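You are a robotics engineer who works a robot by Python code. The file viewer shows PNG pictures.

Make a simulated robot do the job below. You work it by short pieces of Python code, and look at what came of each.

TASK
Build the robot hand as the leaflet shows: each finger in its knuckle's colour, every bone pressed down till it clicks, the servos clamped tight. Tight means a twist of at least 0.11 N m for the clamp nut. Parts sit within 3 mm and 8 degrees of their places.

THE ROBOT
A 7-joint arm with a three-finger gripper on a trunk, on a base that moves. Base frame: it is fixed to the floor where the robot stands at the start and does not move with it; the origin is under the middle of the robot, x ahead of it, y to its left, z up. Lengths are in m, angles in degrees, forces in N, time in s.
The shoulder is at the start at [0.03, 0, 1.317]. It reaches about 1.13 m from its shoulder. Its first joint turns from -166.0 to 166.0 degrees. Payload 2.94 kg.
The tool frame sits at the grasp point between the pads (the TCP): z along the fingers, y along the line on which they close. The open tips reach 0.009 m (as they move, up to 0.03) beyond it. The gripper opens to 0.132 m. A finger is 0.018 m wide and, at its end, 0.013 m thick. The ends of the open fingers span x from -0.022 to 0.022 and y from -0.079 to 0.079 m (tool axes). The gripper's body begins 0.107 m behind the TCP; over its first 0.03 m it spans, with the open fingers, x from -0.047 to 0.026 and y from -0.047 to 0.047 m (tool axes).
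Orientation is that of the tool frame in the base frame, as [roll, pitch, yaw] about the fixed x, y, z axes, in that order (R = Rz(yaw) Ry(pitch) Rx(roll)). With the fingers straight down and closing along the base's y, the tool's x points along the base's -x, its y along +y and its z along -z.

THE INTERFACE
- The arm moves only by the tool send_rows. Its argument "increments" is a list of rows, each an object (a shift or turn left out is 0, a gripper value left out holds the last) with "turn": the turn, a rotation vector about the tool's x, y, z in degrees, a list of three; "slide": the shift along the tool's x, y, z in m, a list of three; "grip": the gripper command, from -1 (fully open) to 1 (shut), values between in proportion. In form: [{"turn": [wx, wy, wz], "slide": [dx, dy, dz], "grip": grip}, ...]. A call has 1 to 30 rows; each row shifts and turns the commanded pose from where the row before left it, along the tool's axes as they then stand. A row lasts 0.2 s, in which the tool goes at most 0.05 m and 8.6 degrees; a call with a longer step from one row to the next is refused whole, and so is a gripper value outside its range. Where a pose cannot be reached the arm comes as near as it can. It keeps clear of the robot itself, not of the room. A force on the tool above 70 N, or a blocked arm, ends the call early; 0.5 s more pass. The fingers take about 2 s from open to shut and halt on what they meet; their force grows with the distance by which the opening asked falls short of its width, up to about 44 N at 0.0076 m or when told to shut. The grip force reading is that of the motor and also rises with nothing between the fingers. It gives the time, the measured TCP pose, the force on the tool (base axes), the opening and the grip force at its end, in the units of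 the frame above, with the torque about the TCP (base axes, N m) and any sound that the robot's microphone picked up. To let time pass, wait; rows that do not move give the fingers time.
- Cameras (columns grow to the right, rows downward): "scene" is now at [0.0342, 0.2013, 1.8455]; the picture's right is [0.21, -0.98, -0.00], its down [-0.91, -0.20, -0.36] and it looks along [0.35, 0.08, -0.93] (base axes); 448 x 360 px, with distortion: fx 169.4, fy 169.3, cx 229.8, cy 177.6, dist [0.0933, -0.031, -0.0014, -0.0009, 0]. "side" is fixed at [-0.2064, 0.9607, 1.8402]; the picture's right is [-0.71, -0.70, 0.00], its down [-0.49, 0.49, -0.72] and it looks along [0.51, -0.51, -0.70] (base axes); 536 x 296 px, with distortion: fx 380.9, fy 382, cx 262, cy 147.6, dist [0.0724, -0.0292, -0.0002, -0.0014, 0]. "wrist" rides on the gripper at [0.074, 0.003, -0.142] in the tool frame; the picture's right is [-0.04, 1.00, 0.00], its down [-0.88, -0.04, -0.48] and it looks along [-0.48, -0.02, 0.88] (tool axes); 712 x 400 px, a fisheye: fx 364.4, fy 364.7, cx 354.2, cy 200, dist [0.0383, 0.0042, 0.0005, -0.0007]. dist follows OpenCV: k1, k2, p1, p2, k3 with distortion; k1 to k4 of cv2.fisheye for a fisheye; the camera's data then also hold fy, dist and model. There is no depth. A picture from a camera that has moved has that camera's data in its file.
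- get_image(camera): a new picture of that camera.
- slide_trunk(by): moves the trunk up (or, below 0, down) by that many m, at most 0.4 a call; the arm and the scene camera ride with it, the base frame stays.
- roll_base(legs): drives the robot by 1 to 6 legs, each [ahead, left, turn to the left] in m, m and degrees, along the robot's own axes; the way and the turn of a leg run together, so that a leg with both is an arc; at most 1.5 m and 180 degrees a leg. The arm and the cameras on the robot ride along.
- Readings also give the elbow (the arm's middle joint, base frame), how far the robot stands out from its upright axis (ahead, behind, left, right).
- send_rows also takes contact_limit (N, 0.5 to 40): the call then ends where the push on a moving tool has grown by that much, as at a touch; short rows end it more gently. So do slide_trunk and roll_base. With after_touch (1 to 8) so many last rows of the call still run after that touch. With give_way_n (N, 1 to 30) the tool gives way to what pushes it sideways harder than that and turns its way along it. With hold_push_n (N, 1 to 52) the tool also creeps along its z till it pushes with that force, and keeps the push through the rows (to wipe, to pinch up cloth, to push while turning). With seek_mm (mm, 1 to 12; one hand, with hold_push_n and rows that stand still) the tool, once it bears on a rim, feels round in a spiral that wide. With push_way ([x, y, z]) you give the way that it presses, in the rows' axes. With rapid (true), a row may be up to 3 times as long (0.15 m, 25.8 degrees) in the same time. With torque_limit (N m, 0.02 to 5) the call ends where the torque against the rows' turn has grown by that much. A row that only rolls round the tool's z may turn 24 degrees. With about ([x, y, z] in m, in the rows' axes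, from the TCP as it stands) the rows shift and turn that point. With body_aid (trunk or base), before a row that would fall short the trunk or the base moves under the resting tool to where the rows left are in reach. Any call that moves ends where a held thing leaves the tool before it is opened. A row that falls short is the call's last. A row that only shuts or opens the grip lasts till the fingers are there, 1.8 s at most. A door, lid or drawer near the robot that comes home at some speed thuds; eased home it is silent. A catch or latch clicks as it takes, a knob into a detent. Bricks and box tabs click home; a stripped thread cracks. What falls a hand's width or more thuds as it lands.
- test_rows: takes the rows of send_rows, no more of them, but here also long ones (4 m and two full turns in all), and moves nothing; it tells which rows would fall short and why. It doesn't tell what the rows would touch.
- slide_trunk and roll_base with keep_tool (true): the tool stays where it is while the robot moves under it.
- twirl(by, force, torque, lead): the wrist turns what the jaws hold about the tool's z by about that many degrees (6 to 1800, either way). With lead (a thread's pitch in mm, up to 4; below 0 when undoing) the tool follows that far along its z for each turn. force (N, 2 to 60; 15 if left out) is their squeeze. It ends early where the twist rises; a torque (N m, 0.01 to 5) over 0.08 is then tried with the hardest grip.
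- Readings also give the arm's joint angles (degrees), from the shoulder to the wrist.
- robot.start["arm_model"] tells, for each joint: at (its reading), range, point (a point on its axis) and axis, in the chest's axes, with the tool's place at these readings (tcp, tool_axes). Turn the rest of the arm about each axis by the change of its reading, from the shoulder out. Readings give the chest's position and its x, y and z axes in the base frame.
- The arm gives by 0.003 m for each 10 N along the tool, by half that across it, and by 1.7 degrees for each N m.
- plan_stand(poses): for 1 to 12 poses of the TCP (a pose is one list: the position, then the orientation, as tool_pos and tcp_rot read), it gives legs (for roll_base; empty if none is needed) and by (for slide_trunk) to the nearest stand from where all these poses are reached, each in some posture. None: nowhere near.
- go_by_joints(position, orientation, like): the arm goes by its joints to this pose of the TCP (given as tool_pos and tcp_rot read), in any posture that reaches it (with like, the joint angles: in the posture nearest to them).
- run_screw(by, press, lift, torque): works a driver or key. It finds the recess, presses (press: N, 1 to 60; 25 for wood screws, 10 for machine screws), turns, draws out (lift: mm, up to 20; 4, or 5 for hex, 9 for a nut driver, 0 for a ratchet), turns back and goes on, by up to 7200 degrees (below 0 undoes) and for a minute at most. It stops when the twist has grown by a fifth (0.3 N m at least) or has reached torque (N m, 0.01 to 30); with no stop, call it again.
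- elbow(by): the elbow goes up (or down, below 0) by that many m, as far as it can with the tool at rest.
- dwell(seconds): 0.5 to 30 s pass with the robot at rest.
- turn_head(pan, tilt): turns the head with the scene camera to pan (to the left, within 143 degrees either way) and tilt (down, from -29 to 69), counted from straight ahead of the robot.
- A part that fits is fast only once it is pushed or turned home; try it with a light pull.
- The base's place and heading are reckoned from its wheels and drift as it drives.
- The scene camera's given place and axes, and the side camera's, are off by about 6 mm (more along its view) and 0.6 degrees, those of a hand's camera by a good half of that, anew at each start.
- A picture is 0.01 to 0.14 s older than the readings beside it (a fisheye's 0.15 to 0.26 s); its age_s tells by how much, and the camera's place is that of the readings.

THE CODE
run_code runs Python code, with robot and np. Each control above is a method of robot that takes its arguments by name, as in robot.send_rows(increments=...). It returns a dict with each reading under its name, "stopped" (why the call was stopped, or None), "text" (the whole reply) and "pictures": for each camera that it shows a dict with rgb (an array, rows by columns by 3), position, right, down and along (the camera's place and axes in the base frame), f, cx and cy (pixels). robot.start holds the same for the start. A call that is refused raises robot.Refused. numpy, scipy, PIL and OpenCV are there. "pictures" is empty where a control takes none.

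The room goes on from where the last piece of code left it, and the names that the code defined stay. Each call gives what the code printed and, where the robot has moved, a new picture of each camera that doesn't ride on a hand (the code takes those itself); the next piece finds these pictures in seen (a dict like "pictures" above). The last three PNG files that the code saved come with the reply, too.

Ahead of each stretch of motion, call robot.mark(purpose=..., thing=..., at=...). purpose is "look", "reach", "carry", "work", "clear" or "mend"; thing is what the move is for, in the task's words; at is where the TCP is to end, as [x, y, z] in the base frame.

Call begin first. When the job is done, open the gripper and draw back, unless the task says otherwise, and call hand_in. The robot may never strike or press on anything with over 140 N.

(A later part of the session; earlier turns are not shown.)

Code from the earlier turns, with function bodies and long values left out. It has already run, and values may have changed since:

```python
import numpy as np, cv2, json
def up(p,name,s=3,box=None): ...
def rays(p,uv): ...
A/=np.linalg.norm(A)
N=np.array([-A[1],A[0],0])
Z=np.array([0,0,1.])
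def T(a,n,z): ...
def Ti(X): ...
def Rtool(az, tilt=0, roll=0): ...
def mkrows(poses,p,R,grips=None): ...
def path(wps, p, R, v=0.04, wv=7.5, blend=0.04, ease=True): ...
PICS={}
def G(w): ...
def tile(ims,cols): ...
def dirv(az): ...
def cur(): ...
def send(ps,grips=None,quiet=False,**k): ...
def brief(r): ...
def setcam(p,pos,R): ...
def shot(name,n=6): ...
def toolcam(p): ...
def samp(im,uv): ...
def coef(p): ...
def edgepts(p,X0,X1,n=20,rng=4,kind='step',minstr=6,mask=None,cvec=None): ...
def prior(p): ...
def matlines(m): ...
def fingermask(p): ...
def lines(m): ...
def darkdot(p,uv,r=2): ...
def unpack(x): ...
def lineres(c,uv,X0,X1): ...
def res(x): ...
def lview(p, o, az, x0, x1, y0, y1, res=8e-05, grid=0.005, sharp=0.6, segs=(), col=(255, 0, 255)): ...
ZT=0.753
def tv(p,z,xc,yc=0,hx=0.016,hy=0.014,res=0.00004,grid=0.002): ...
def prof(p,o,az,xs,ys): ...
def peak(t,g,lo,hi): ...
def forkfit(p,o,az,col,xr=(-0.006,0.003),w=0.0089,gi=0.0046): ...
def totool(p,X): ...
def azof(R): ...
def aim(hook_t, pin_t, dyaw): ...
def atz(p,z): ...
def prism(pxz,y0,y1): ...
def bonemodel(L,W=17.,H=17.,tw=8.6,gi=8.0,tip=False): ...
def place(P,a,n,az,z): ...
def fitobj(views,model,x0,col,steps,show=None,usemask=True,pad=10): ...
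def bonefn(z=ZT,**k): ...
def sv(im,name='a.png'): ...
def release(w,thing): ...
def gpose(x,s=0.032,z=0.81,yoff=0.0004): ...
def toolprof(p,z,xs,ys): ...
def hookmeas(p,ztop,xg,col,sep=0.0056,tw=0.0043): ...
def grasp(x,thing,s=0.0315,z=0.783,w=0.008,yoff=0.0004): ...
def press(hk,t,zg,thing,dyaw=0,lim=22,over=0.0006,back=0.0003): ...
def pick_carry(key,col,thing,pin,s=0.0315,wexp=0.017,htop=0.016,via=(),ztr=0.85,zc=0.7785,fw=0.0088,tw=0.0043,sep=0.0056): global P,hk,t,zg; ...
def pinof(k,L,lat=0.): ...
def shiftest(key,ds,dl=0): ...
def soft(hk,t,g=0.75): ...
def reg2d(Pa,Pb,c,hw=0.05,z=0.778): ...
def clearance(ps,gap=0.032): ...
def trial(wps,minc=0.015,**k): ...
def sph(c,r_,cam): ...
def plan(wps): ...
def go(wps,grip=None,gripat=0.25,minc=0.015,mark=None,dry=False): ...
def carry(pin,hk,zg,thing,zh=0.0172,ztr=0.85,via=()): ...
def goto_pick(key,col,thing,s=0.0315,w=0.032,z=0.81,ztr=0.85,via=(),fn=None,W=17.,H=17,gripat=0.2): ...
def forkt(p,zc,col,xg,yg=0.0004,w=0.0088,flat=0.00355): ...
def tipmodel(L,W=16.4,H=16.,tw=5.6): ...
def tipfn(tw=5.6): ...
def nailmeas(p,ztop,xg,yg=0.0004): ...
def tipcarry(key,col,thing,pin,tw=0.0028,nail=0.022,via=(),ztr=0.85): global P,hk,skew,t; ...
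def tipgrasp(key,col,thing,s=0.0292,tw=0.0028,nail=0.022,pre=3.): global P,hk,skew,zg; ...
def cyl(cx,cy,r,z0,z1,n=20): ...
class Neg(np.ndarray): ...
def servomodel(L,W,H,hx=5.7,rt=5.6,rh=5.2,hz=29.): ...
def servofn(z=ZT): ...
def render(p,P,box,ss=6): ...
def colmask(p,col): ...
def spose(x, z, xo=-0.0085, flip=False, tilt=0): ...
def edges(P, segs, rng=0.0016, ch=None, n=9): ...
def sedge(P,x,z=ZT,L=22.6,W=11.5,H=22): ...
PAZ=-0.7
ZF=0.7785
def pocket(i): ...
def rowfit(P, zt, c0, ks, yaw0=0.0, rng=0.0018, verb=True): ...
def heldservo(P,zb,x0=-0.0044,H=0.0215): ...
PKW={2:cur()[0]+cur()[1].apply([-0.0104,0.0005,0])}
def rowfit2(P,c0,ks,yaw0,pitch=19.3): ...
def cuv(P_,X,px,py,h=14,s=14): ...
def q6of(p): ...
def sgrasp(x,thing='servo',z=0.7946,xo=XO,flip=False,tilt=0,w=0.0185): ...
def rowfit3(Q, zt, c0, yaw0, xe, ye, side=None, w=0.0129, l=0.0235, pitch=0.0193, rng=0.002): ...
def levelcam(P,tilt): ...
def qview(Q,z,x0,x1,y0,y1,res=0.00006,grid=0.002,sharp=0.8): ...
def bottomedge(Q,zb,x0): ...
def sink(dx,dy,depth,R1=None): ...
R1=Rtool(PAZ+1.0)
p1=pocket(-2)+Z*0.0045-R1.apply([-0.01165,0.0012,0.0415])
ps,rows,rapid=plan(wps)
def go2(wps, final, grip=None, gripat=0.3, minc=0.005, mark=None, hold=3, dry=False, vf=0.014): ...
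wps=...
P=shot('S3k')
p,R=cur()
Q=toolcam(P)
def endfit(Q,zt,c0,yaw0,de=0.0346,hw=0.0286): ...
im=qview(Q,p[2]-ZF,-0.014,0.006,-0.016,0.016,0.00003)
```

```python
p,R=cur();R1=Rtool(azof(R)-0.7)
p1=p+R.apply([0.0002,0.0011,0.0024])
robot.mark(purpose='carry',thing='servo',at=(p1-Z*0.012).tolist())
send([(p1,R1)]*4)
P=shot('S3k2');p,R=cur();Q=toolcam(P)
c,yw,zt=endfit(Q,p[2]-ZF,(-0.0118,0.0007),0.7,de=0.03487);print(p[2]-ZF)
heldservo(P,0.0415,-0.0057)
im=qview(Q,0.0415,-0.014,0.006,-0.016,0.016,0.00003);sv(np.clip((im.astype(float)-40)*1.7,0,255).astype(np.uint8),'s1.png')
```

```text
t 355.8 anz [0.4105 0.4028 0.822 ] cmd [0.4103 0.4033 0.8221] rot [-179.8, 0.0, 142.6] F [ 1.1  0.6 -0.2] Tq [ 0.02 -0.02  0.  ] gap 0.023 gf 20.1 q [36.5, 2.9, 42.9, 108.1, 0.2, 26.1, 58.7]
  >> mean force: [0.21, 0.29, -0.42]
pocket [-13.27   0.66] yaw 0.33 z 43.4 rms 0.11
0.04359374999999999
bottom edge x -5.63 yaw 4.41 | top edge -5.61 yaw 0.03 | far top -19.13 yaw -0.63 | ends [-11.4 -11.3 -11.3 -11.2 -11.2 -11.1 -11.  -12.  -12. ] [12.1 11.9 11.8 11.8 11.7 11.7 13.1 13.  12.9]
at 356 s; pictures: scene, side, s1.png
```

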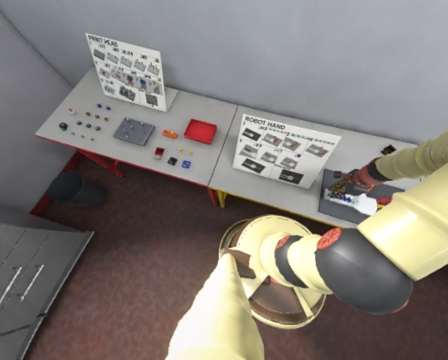

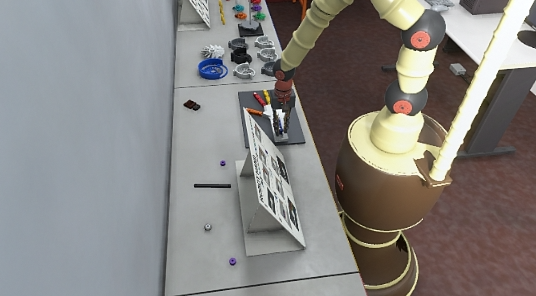

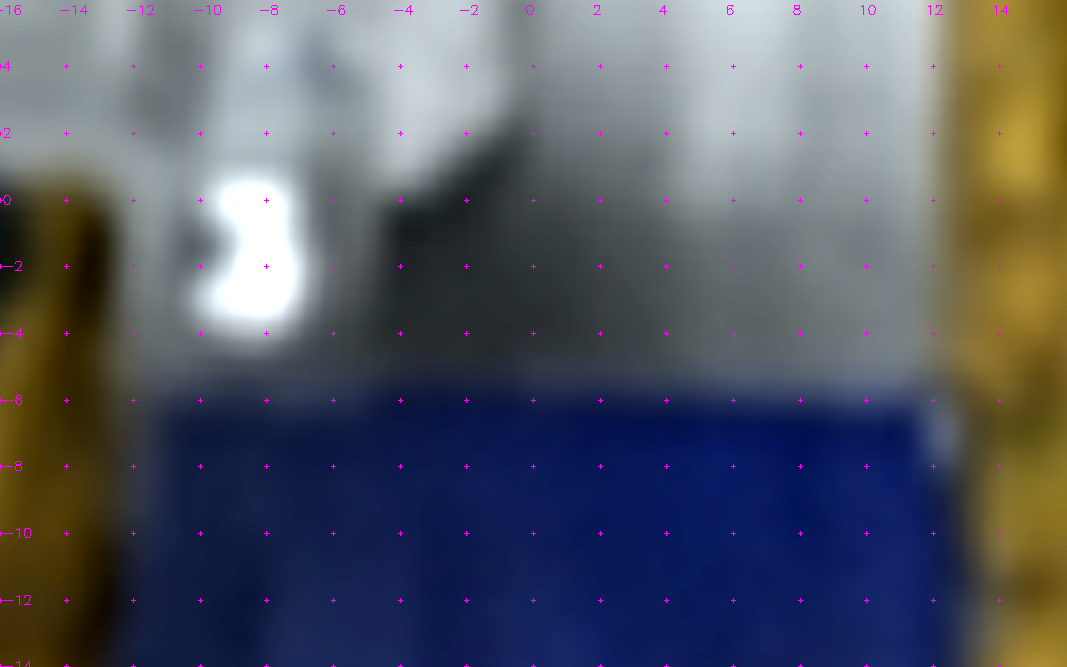

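```python
sx,sy=-0.01185,0.00065
for it in range(2):
    p,R=cur();p1=p+R.apply([0.75*(c[0]-sx),0.75*(c[1]-sy),0.0004])
    send([(p1,R)]*4)
    P=shot('S3k3');p,R=cur();Q=toolcam(P)
    c,yw,zt=endfit(Q,p[2]-ZF,(-0.0120,0.0007),0.5,de=0.03487)
    if abs(c[0]-sx)<0.00042 and abs(c[1]-sy)<0.00032:
        r=sink(0,0,0.0122)
        P=shot('S3q');p,R=cur();Q=toolcam(P);c,yw,zt=endfit(Q,p[2]-ZF,(-0.0120,0.0007),0.5,de=0.03487)
        break
up(P,'s1.png',4,(220,60,520,400))
```

```text
t 356.7 anz [0.4105 0.4027 0.821 ] cmd [0.4112 0.4031 0.8215] rot [-179.8, 0.0, 142.6] F [ 0.1 -0.8 -1. ] Tq [-0.02  0.03 -0.02] gap 0.023 gf 20.8 q [36.6, 2.9, 42.9, 108.0, 0.2, 26.1, 58.5]
  >> mean force: [0.33, -0.26, -0.22]
pocket [-12.31   0.73] yaw 0.30 z 43.8 rms 0.13
t 357.6 anz [0.4115 0.4028 0.821 ] cmd [0.4115 0.4031 0.8211] rot [-179.8, 0.0, 142.6] F [ 0.3  0.5 -0.1] Tq [-0.05 -0.    0.02] gap 0.023 gf 21.3 q [36.6, 3.0, 42.9, 107.9, 0.2, 26.1, 58.5]
  >> mean force: [0.2, 0.08, 0.22]
pocket [-11.49   0.25] yaw 0.25 z 41.9 rms 0.12
at 358 s; pictures: scene, side, s1.png
```

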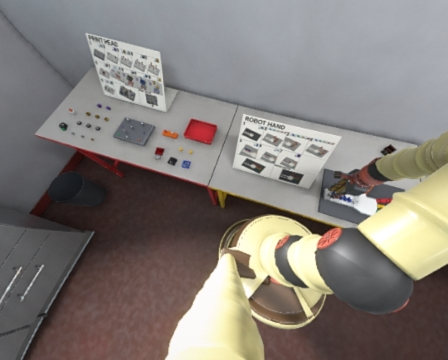

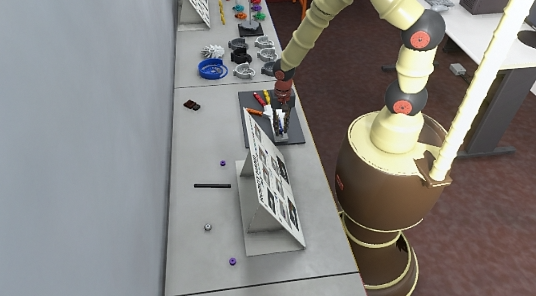

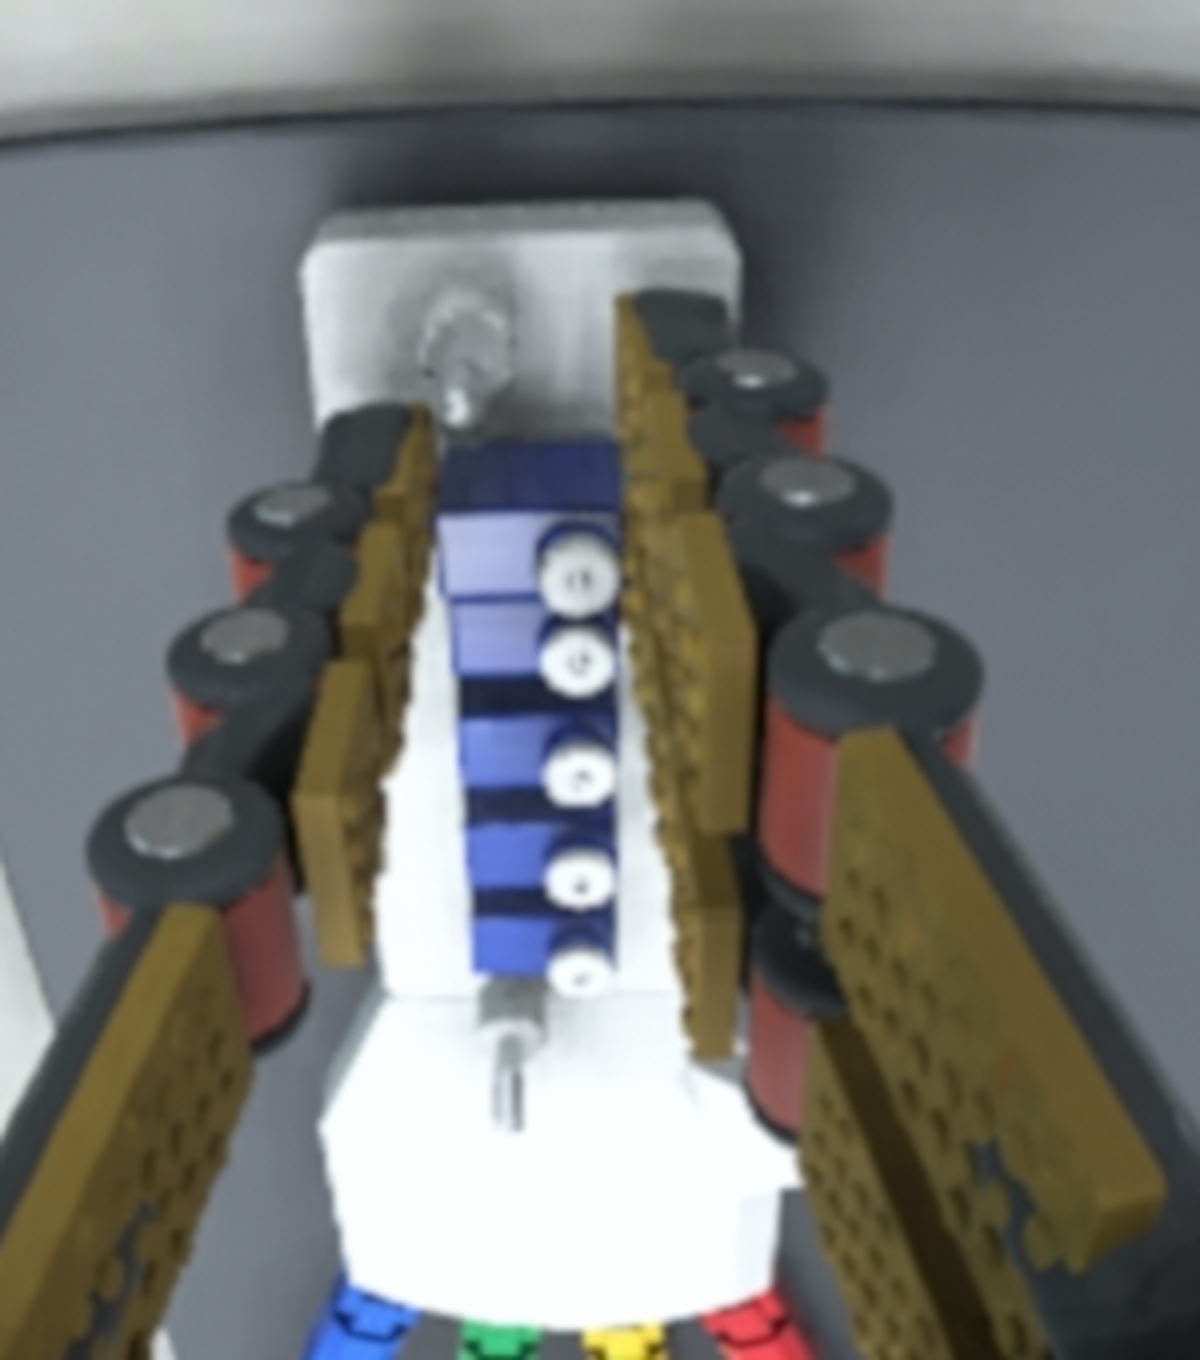

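```python
r=sink(0.0001,-0.00025,0.0118)
P=shot('S3q');p,R=cur();Q=toolcam(P);c,yw,zt=endfit(Q,p[2]-ZF,(-0.0120,0.0007),0.5,de=0.03487)
up(P,'s1.png',4,(220,60,520,400))
```

```text
t 360.2 anz [0.4107 0.4032 0.8097] cmd [0.4114 0.4028 0.8097] rot [-179.8, 0.0, 142.6] F [0.2 0.7 0.5] Tq [ 0.02 -0.02  0.01] gap 0.023 gf 20.9 q [36.6, 4.2, 43.6, 107.4, 0.2, 24.7, 58.5]
  >> stopped in row 10: the force on the tool changed by as much as was asked; the commanded pose now lies on the row's line, as far along as the tool got
pocket [-11.67   0.88] yaw -0.45 z 30.8 rms 0.30
at 360 s; pictures: scene, side, s1.png
```

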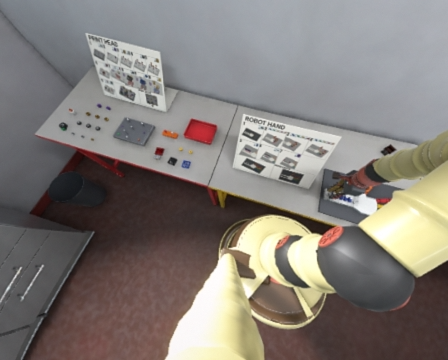

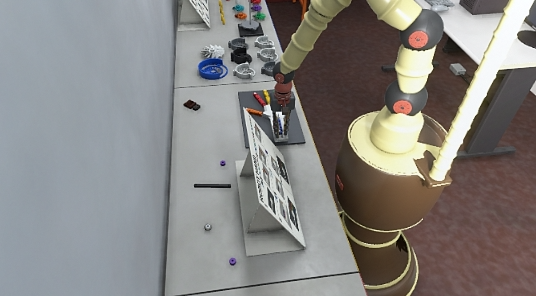

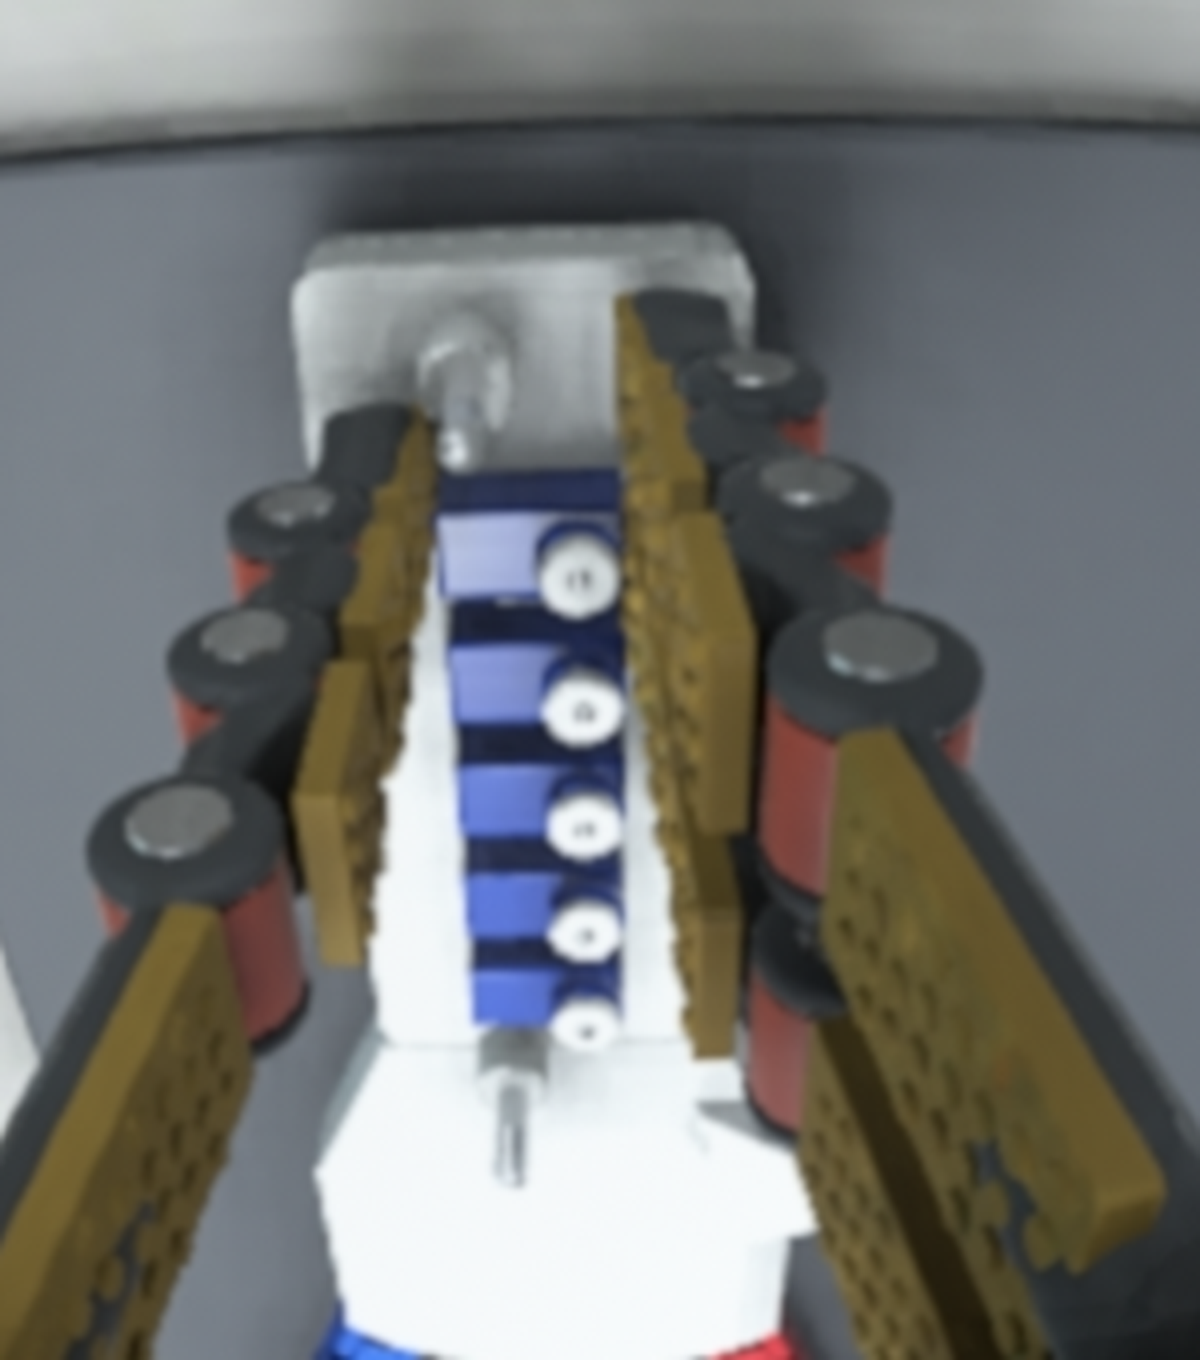

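```python
PKW[-2]=cur()[0]+cur()[1].apply([-0.0117,0.0007,0]);print(Ti(PKW[-2]))
uvh=np.array([(578,579),(583,710),(584,826),(585,931),(585,1026)])/4+[220-.375,60-.375]
d=rays(Q,uvh);zh=0.0308-0.0107-0.029+0.0107*2-0.0107+0.0107-0.0107
for zh in(0.0125,):
    X=Q['position']+d*((zh-Q['position'][2])/d[:,2])[:,None];print((X*1e3).round(1),np.diff(X[:,0])*1e3)
Pb=PICS['S2h']
ims=[]
for nm in('S2h','S2g','yellowTh','yellowMh'):
    ims.append(lview(PICS[nm],T(0.188,0.693,ZT+0.005),81,-0.08,0.08,-0.018,0.018,0.0001,0.005))
sv(tile(ims,1),'s1.png')
ims=[lview(PICS['S2h'],T(0.298,0.649,ZT+0.012),0,-0.02,0.02,-0.02,0.02,0.00007,0.002),lview(PICS['S3h'],T(-0.126,0.647,ZT+0.012),0,-0.02,0.02,-0.02,0.02,0.00007,0.002),lview(PICS['S3h'],T(-0.126,0.647,ZT),0,-0.02,0.02,-0.02,0.02,0.00007,0.002),lview(PICS['S4h'],T(-0.126,0.647,ZT+0.012),0,-0.02,0.02,-0.02,0.02,0.00007,0.002),lview(PICS['S3g2'],T(-0.126,0.647,ZT+0.012),0,-0.02,0.02,-0.02,0.02,0.00007,0.002),lview(PICS['S3g2'],T(-0.126,0.647,ZT),0,-0.02,0.02,-0.02,0.02,0.00007,0.002)]
sv(tile(ims,3),'s2.png')
```

```text
[0.4231 0.4035 0.8097]
[[-11.2   6.2  12.5]
 [-30.1   6.3  12.5]
 [-48.8   5.9  12.5]
 [-67.9   5.6  12.5]
 [-87.4   5.2  12.5]] [-18.9337 -18.7464 -19.0933 -19.5135]
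at 360 s; pictures: s1.png, s2.png
```

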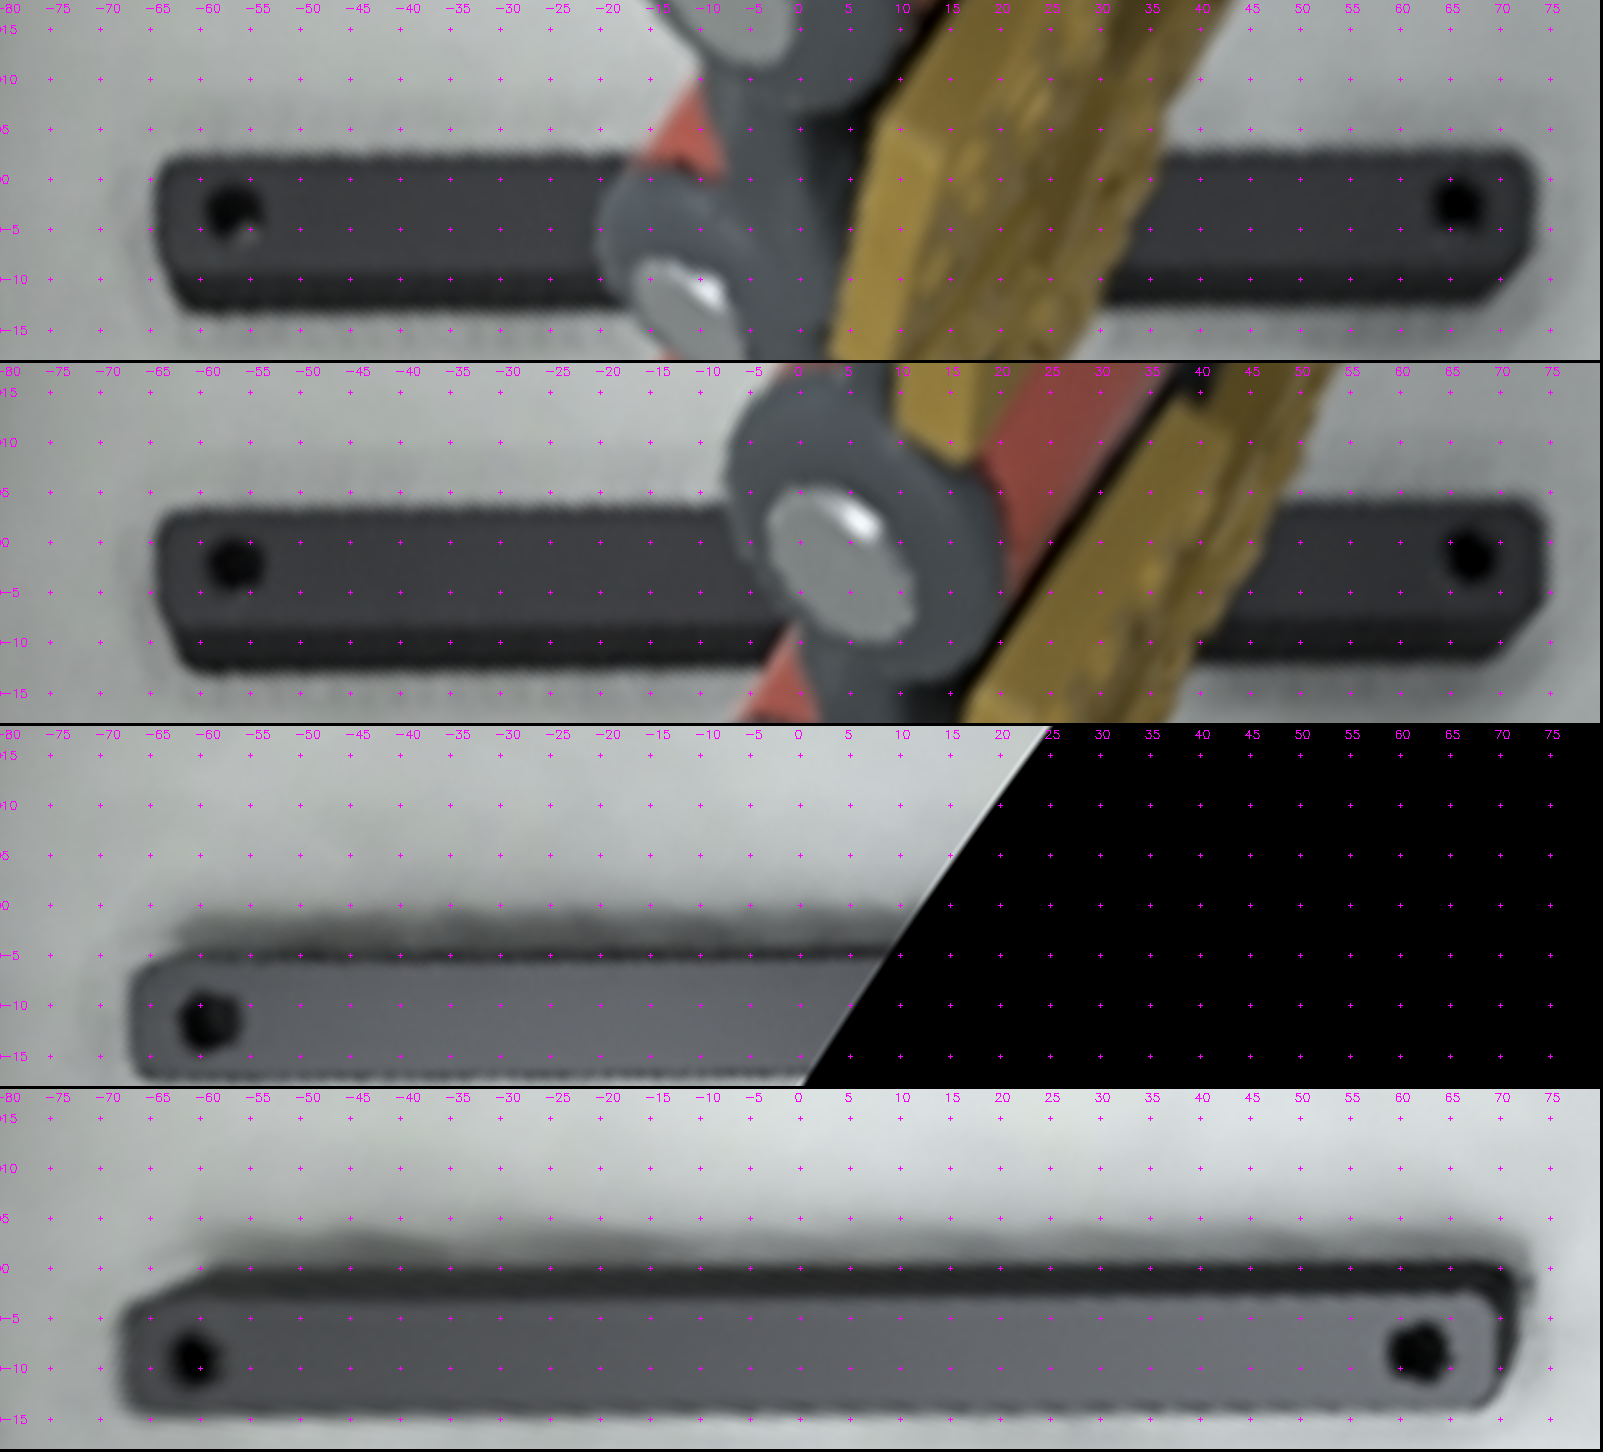

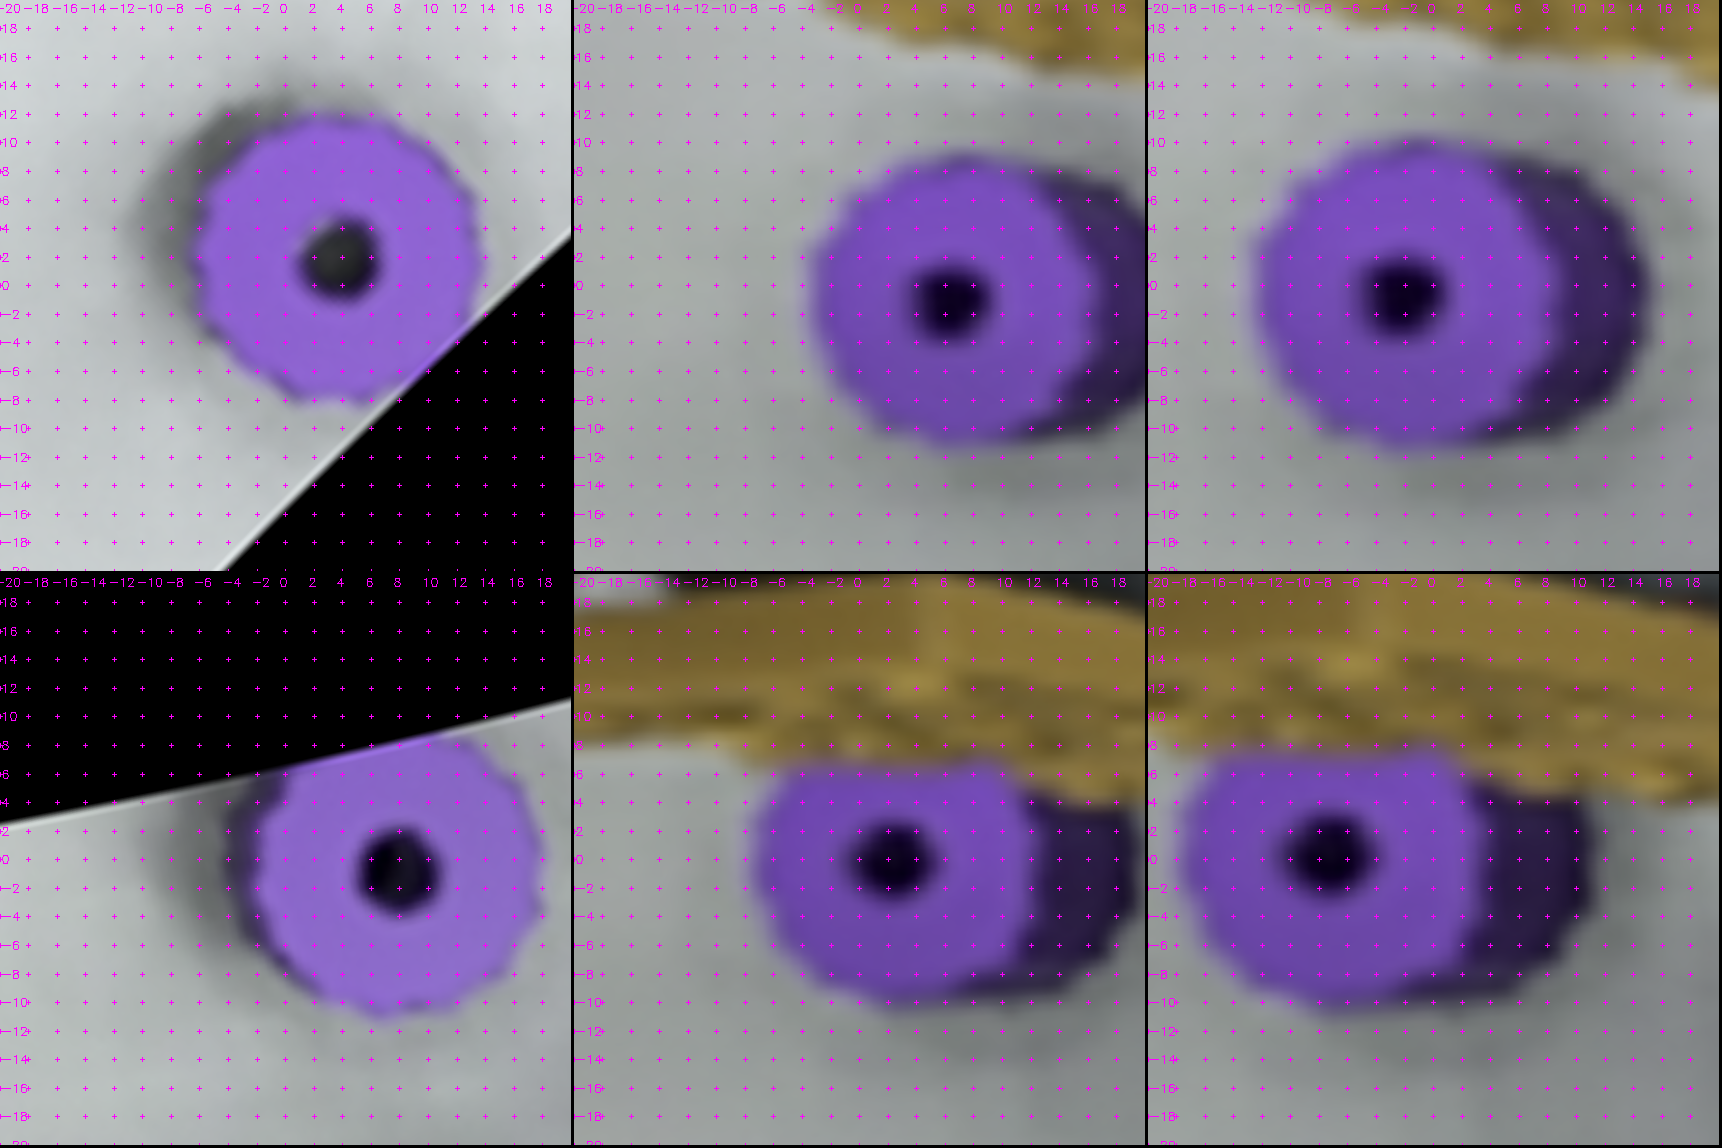

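```python
p,R=cur();xb=np.array([0.196,0.695,81.2]);R1=Rtool(xb[2]);p1=T(xb[0],xb[1],0.792)
wps=[(atz(p,0.875),R),(T(0.44,0.67,0.88),Rtool(55)),(atz(p1,0.86)+N*0.012,R1),(atz(p1,0.82),R1)]
go2(wps,(p1,R1),dry=True)
release(0.029,'servo')
go2(wps,(p1,R1),mark=dict(purpose='reach',thing='bar',at=p1.tolist()))
P=shot('Bh');up(P,'s1.png',2.5);p,R=cur();Q=toolcam(P)
sv(qview(Q,p[2]-ZT-0.006,-0.08,0.08,-0.025,0.025,0.00011,0.005),'s2.png')
```

```text
23  0.04 7.5 every row is in reach {'leaflet': (0.027, 'cam', [0.36, 0.68, 0.87]), 'wall': (0.117, 'hand', [0.2, 0.7, 0.85]), 'reach': 0.67}
23  0.04 7.5 every row is in reach {'leaflet': (0.027, 'cam', [0.36, 0.68, 0.87]), 'wall': (0.117, 'hand', [0.2, 0.7, 0.85]), 'reach': 0.67}
t 366.5 anz [0.1968 0.6938 0.7917] cmd [0.1962 0.6947 0.7919] rot [179.9, 0.0, -135.8] F [-0.5 -0.2 -0.2] Tq [0.01 0.01 0.05] gap 0.0294 gf 0.0 q [5.5, 32.6, 31.4, 74.0, 0.1, 41.6, 8.0]
  >> mean force: [-0.02, 0.26, -0.37]
at 367 s; pictures: scene, side, s1.png, s2.png
```

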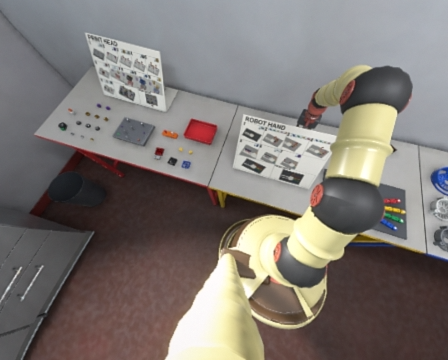

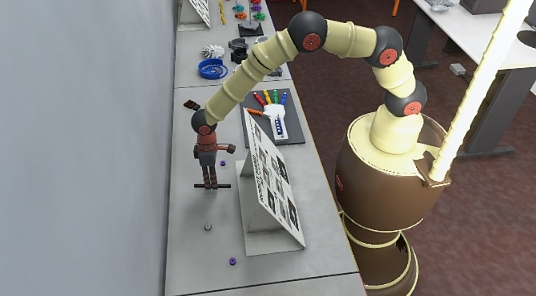

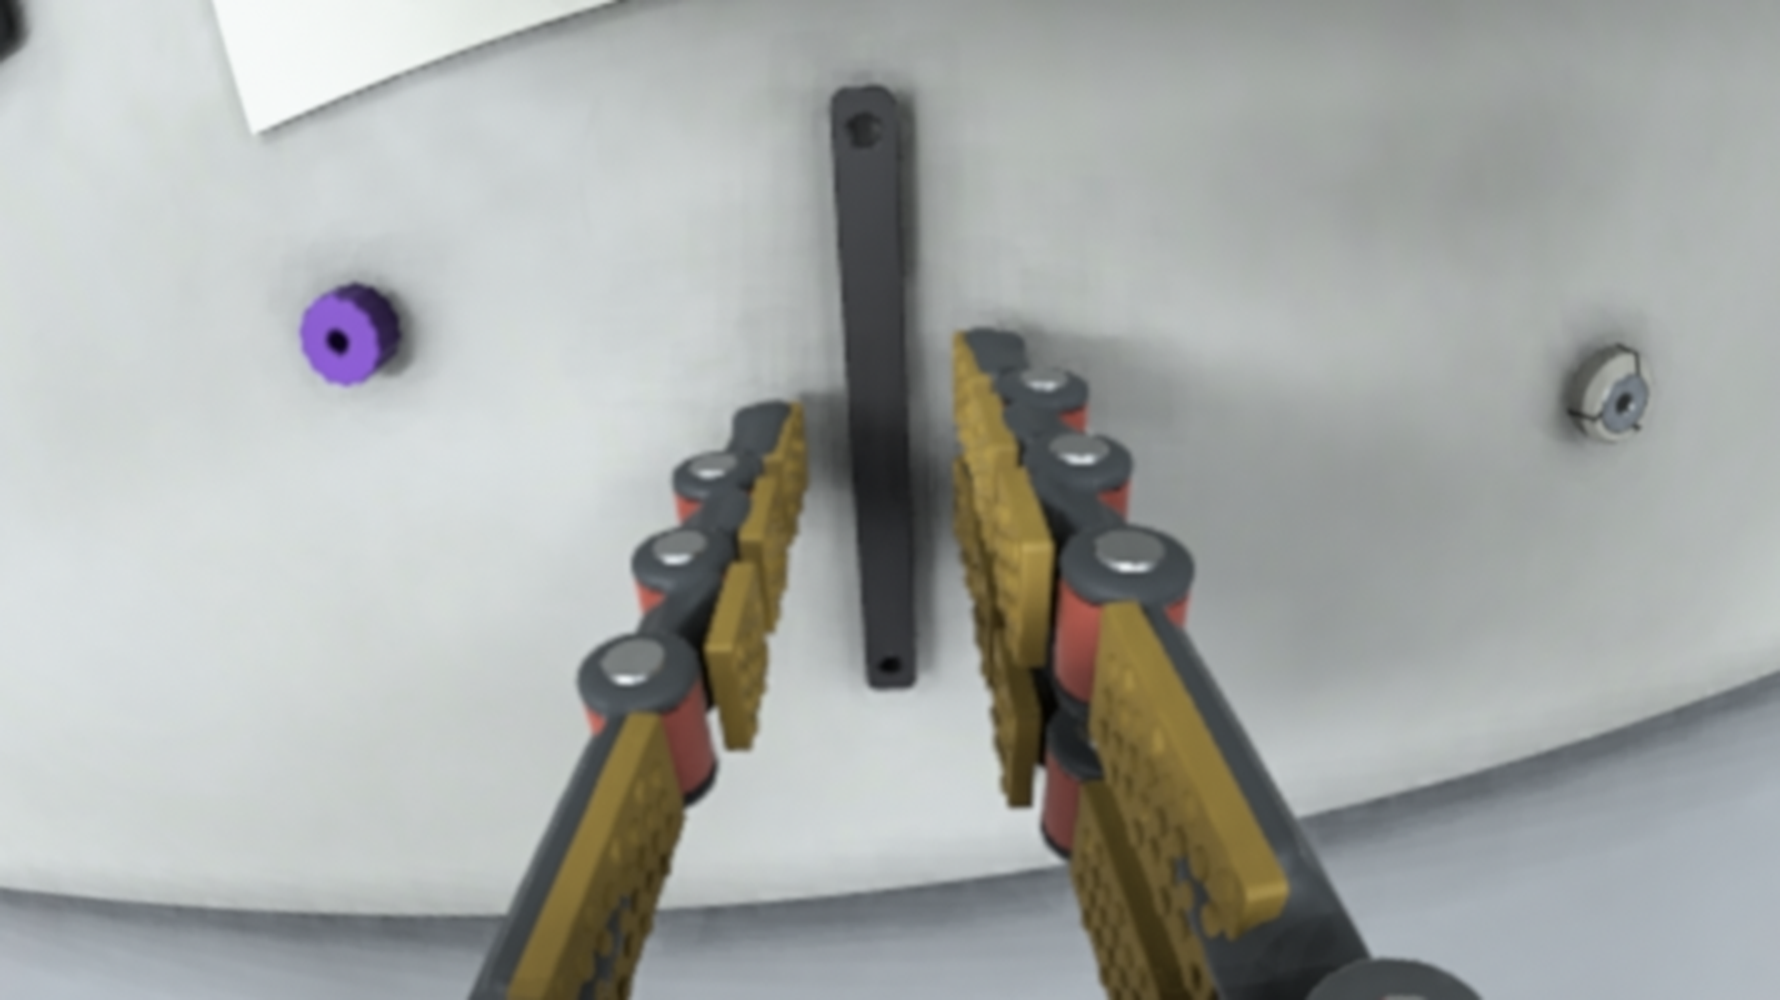

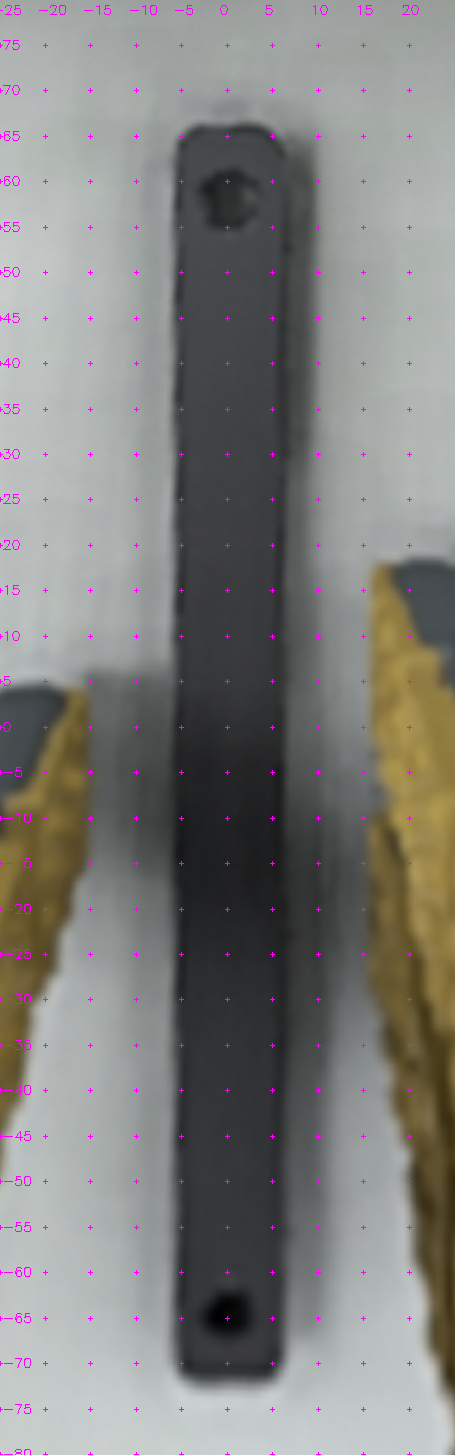

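```python
p,R=cur();p1=atz(p+R.apply([-0.0007,-0.0001,0]),0.7809)
robot.mark(purpose='reach',thing='bar',at=p1.tolist())
ps=path([(p1,R)],p,R,v=0.006,ease=False);n=len(ps)
send(ps+[ps[-1]]*4,[G(0.024)]+[None]*n+[G(0.005),None,None])
P=shot('Bg');up(P,'s1.png',2.5);p,R=cur();Q=toolcam(P);print(p[2]-ZT)
sv(qview(Q,p[2]-ZT-0.006,-0.08,0.08,-0.025,0.025,0.00011,0.005),'s2.png')
```

```text
t 368.6 anz [0.1976 0.6942 0.7811] cmd [0.1967 0.6951 0.781 ] rot [-180.0, 0.3, -135.8] F [0.  0.6 0.8] Tq [ 0.02 -0.05 -0.01] gap 0.012 gf 34.7 q [5.6, 33.3, 31.8, 73.8, 0.1, 40.5, 8.0]
  >> mean force: [0.29, -0.27, 0.32]
0.02795000000000003
at 369 s; pictures: scene, side, s1.png, s2.png
```

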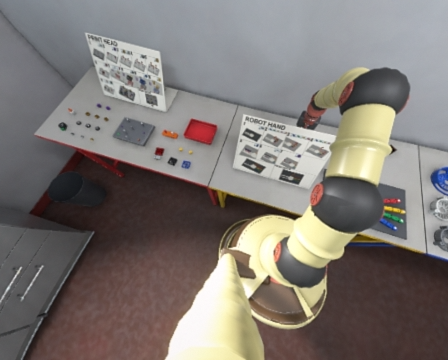

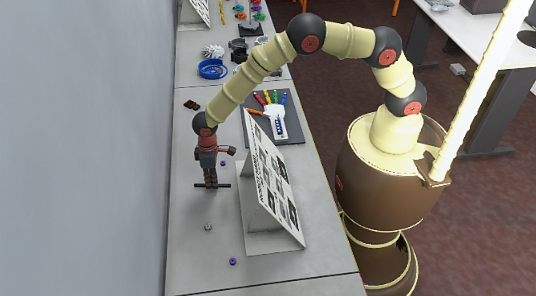

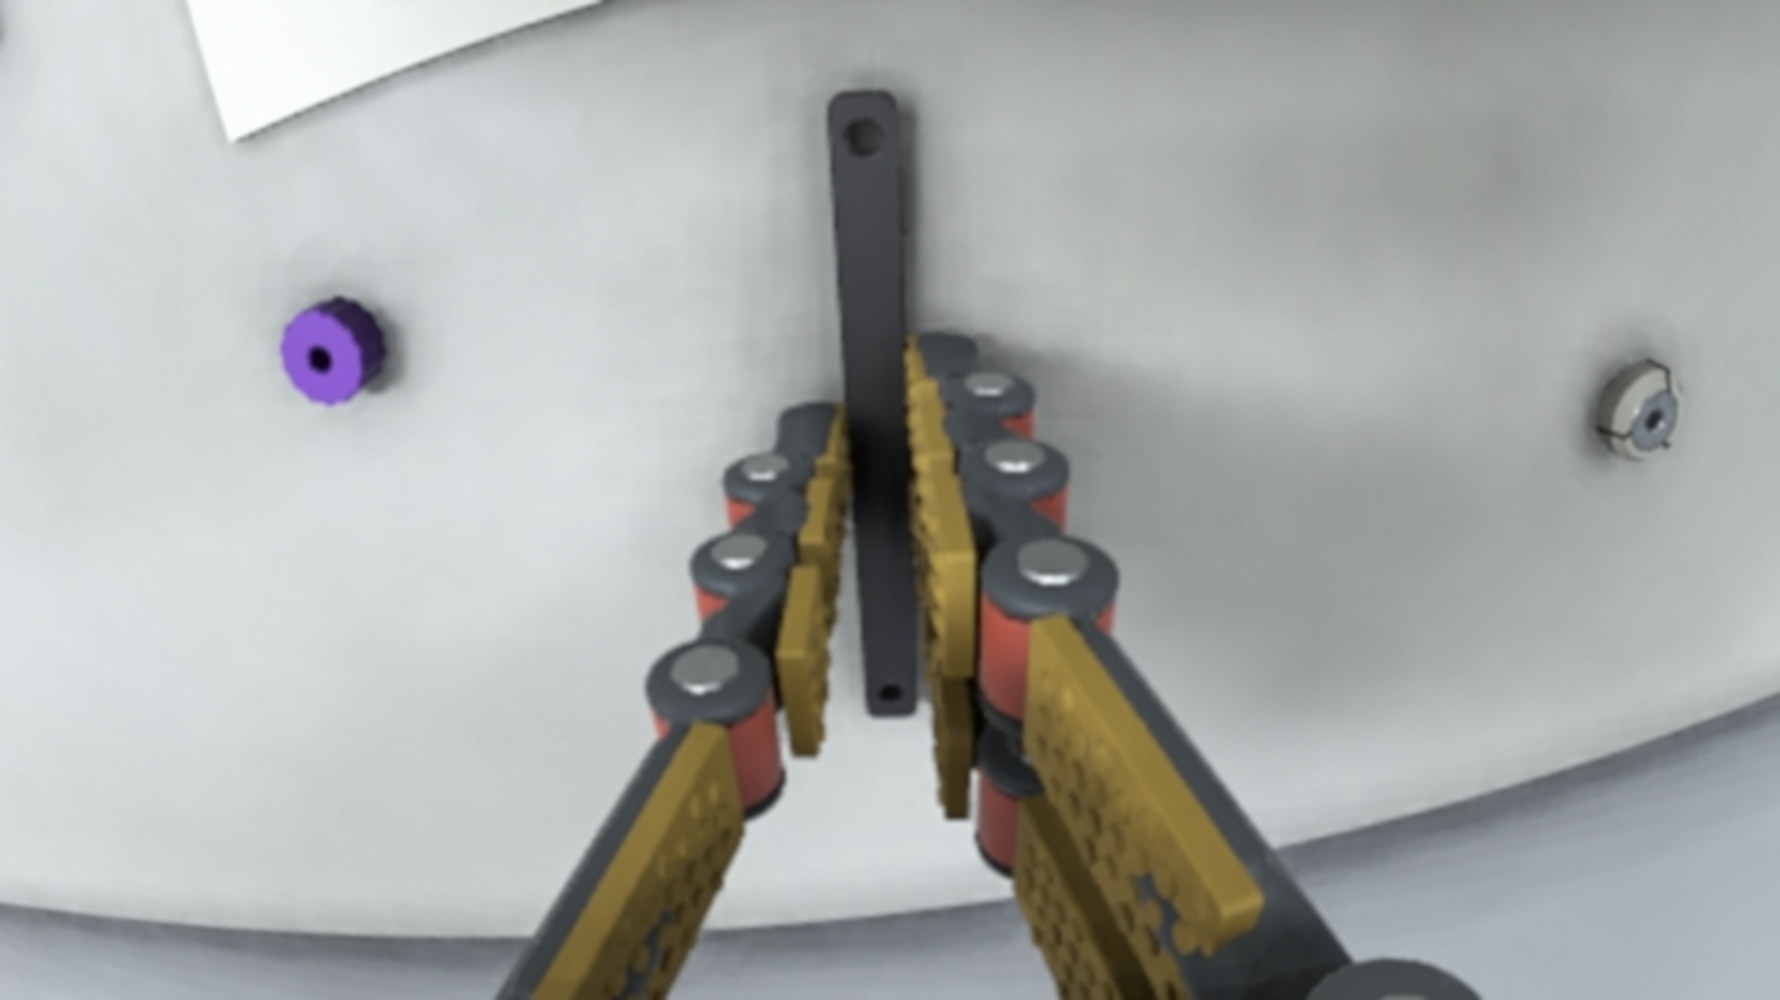

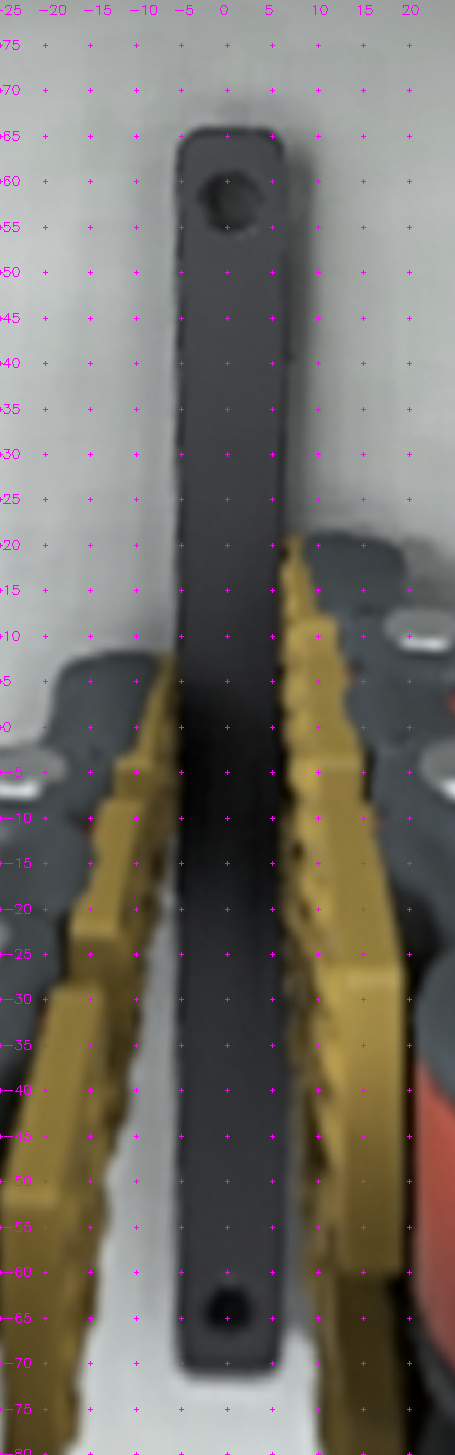

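```python
p,R=cur();PAZ=-0.8;R1=Rtool(PAZ)
SM=T(0.461,0.403,ZF+0.030)+dirv(PAZ-90)*0.0063
p1=SM+Z*0.0042-R1.apply([-0.0031,0.0003,0.028])
wps=[(atz(p,0.858)+N*0.014,R),(T(0.36,0.71,0.87),Rtool(65)),(T(0.47,0.62,0.875),Rtool(35)),(atz(p1,0.89),R1),(atz(p1,0.862),R1)]
go2(wps,(p1,R1),mark=dict(purpose='carry',thing='bar',at=p1.tolist()),vf=0.011)
P=shot('Bk');up(P,'s1.png',2.5);p,R=cur();Q=toolcam(P)
sv(tile([qview(Q,z,-0.085,0.085,-0.035,0.04,0.00012,0.005) for z in(0.022,p[2]-ZF)],2),'s2.png')
```

```text
23  0.04 7.5 every row is in reach {'leaflet': (0.041, 'cam', [0.4, 0.68, 0.87]), 'wall': (0.11, 'hand', [0.3, 0.71, 0.87]), 'reach': 0.684}
t 373.9 anz [0.4576 0.3969 0.8413] cmd [0.4578 0.3966 0.8408] rot [179.8, 0.1, 142.2] F [-0.6  0.3  0.3] Tq [ 0.03 -0.    0.04] gap 0.012 gf 34.8 q [42.1, 3.3, 41.1, 105.9, 0.2, 29.4, 53.3]
  >> mean force: [-0.05, 0.17, -0.2]
at 374 s; pictures: scene, side, s1.png, s2.png
```

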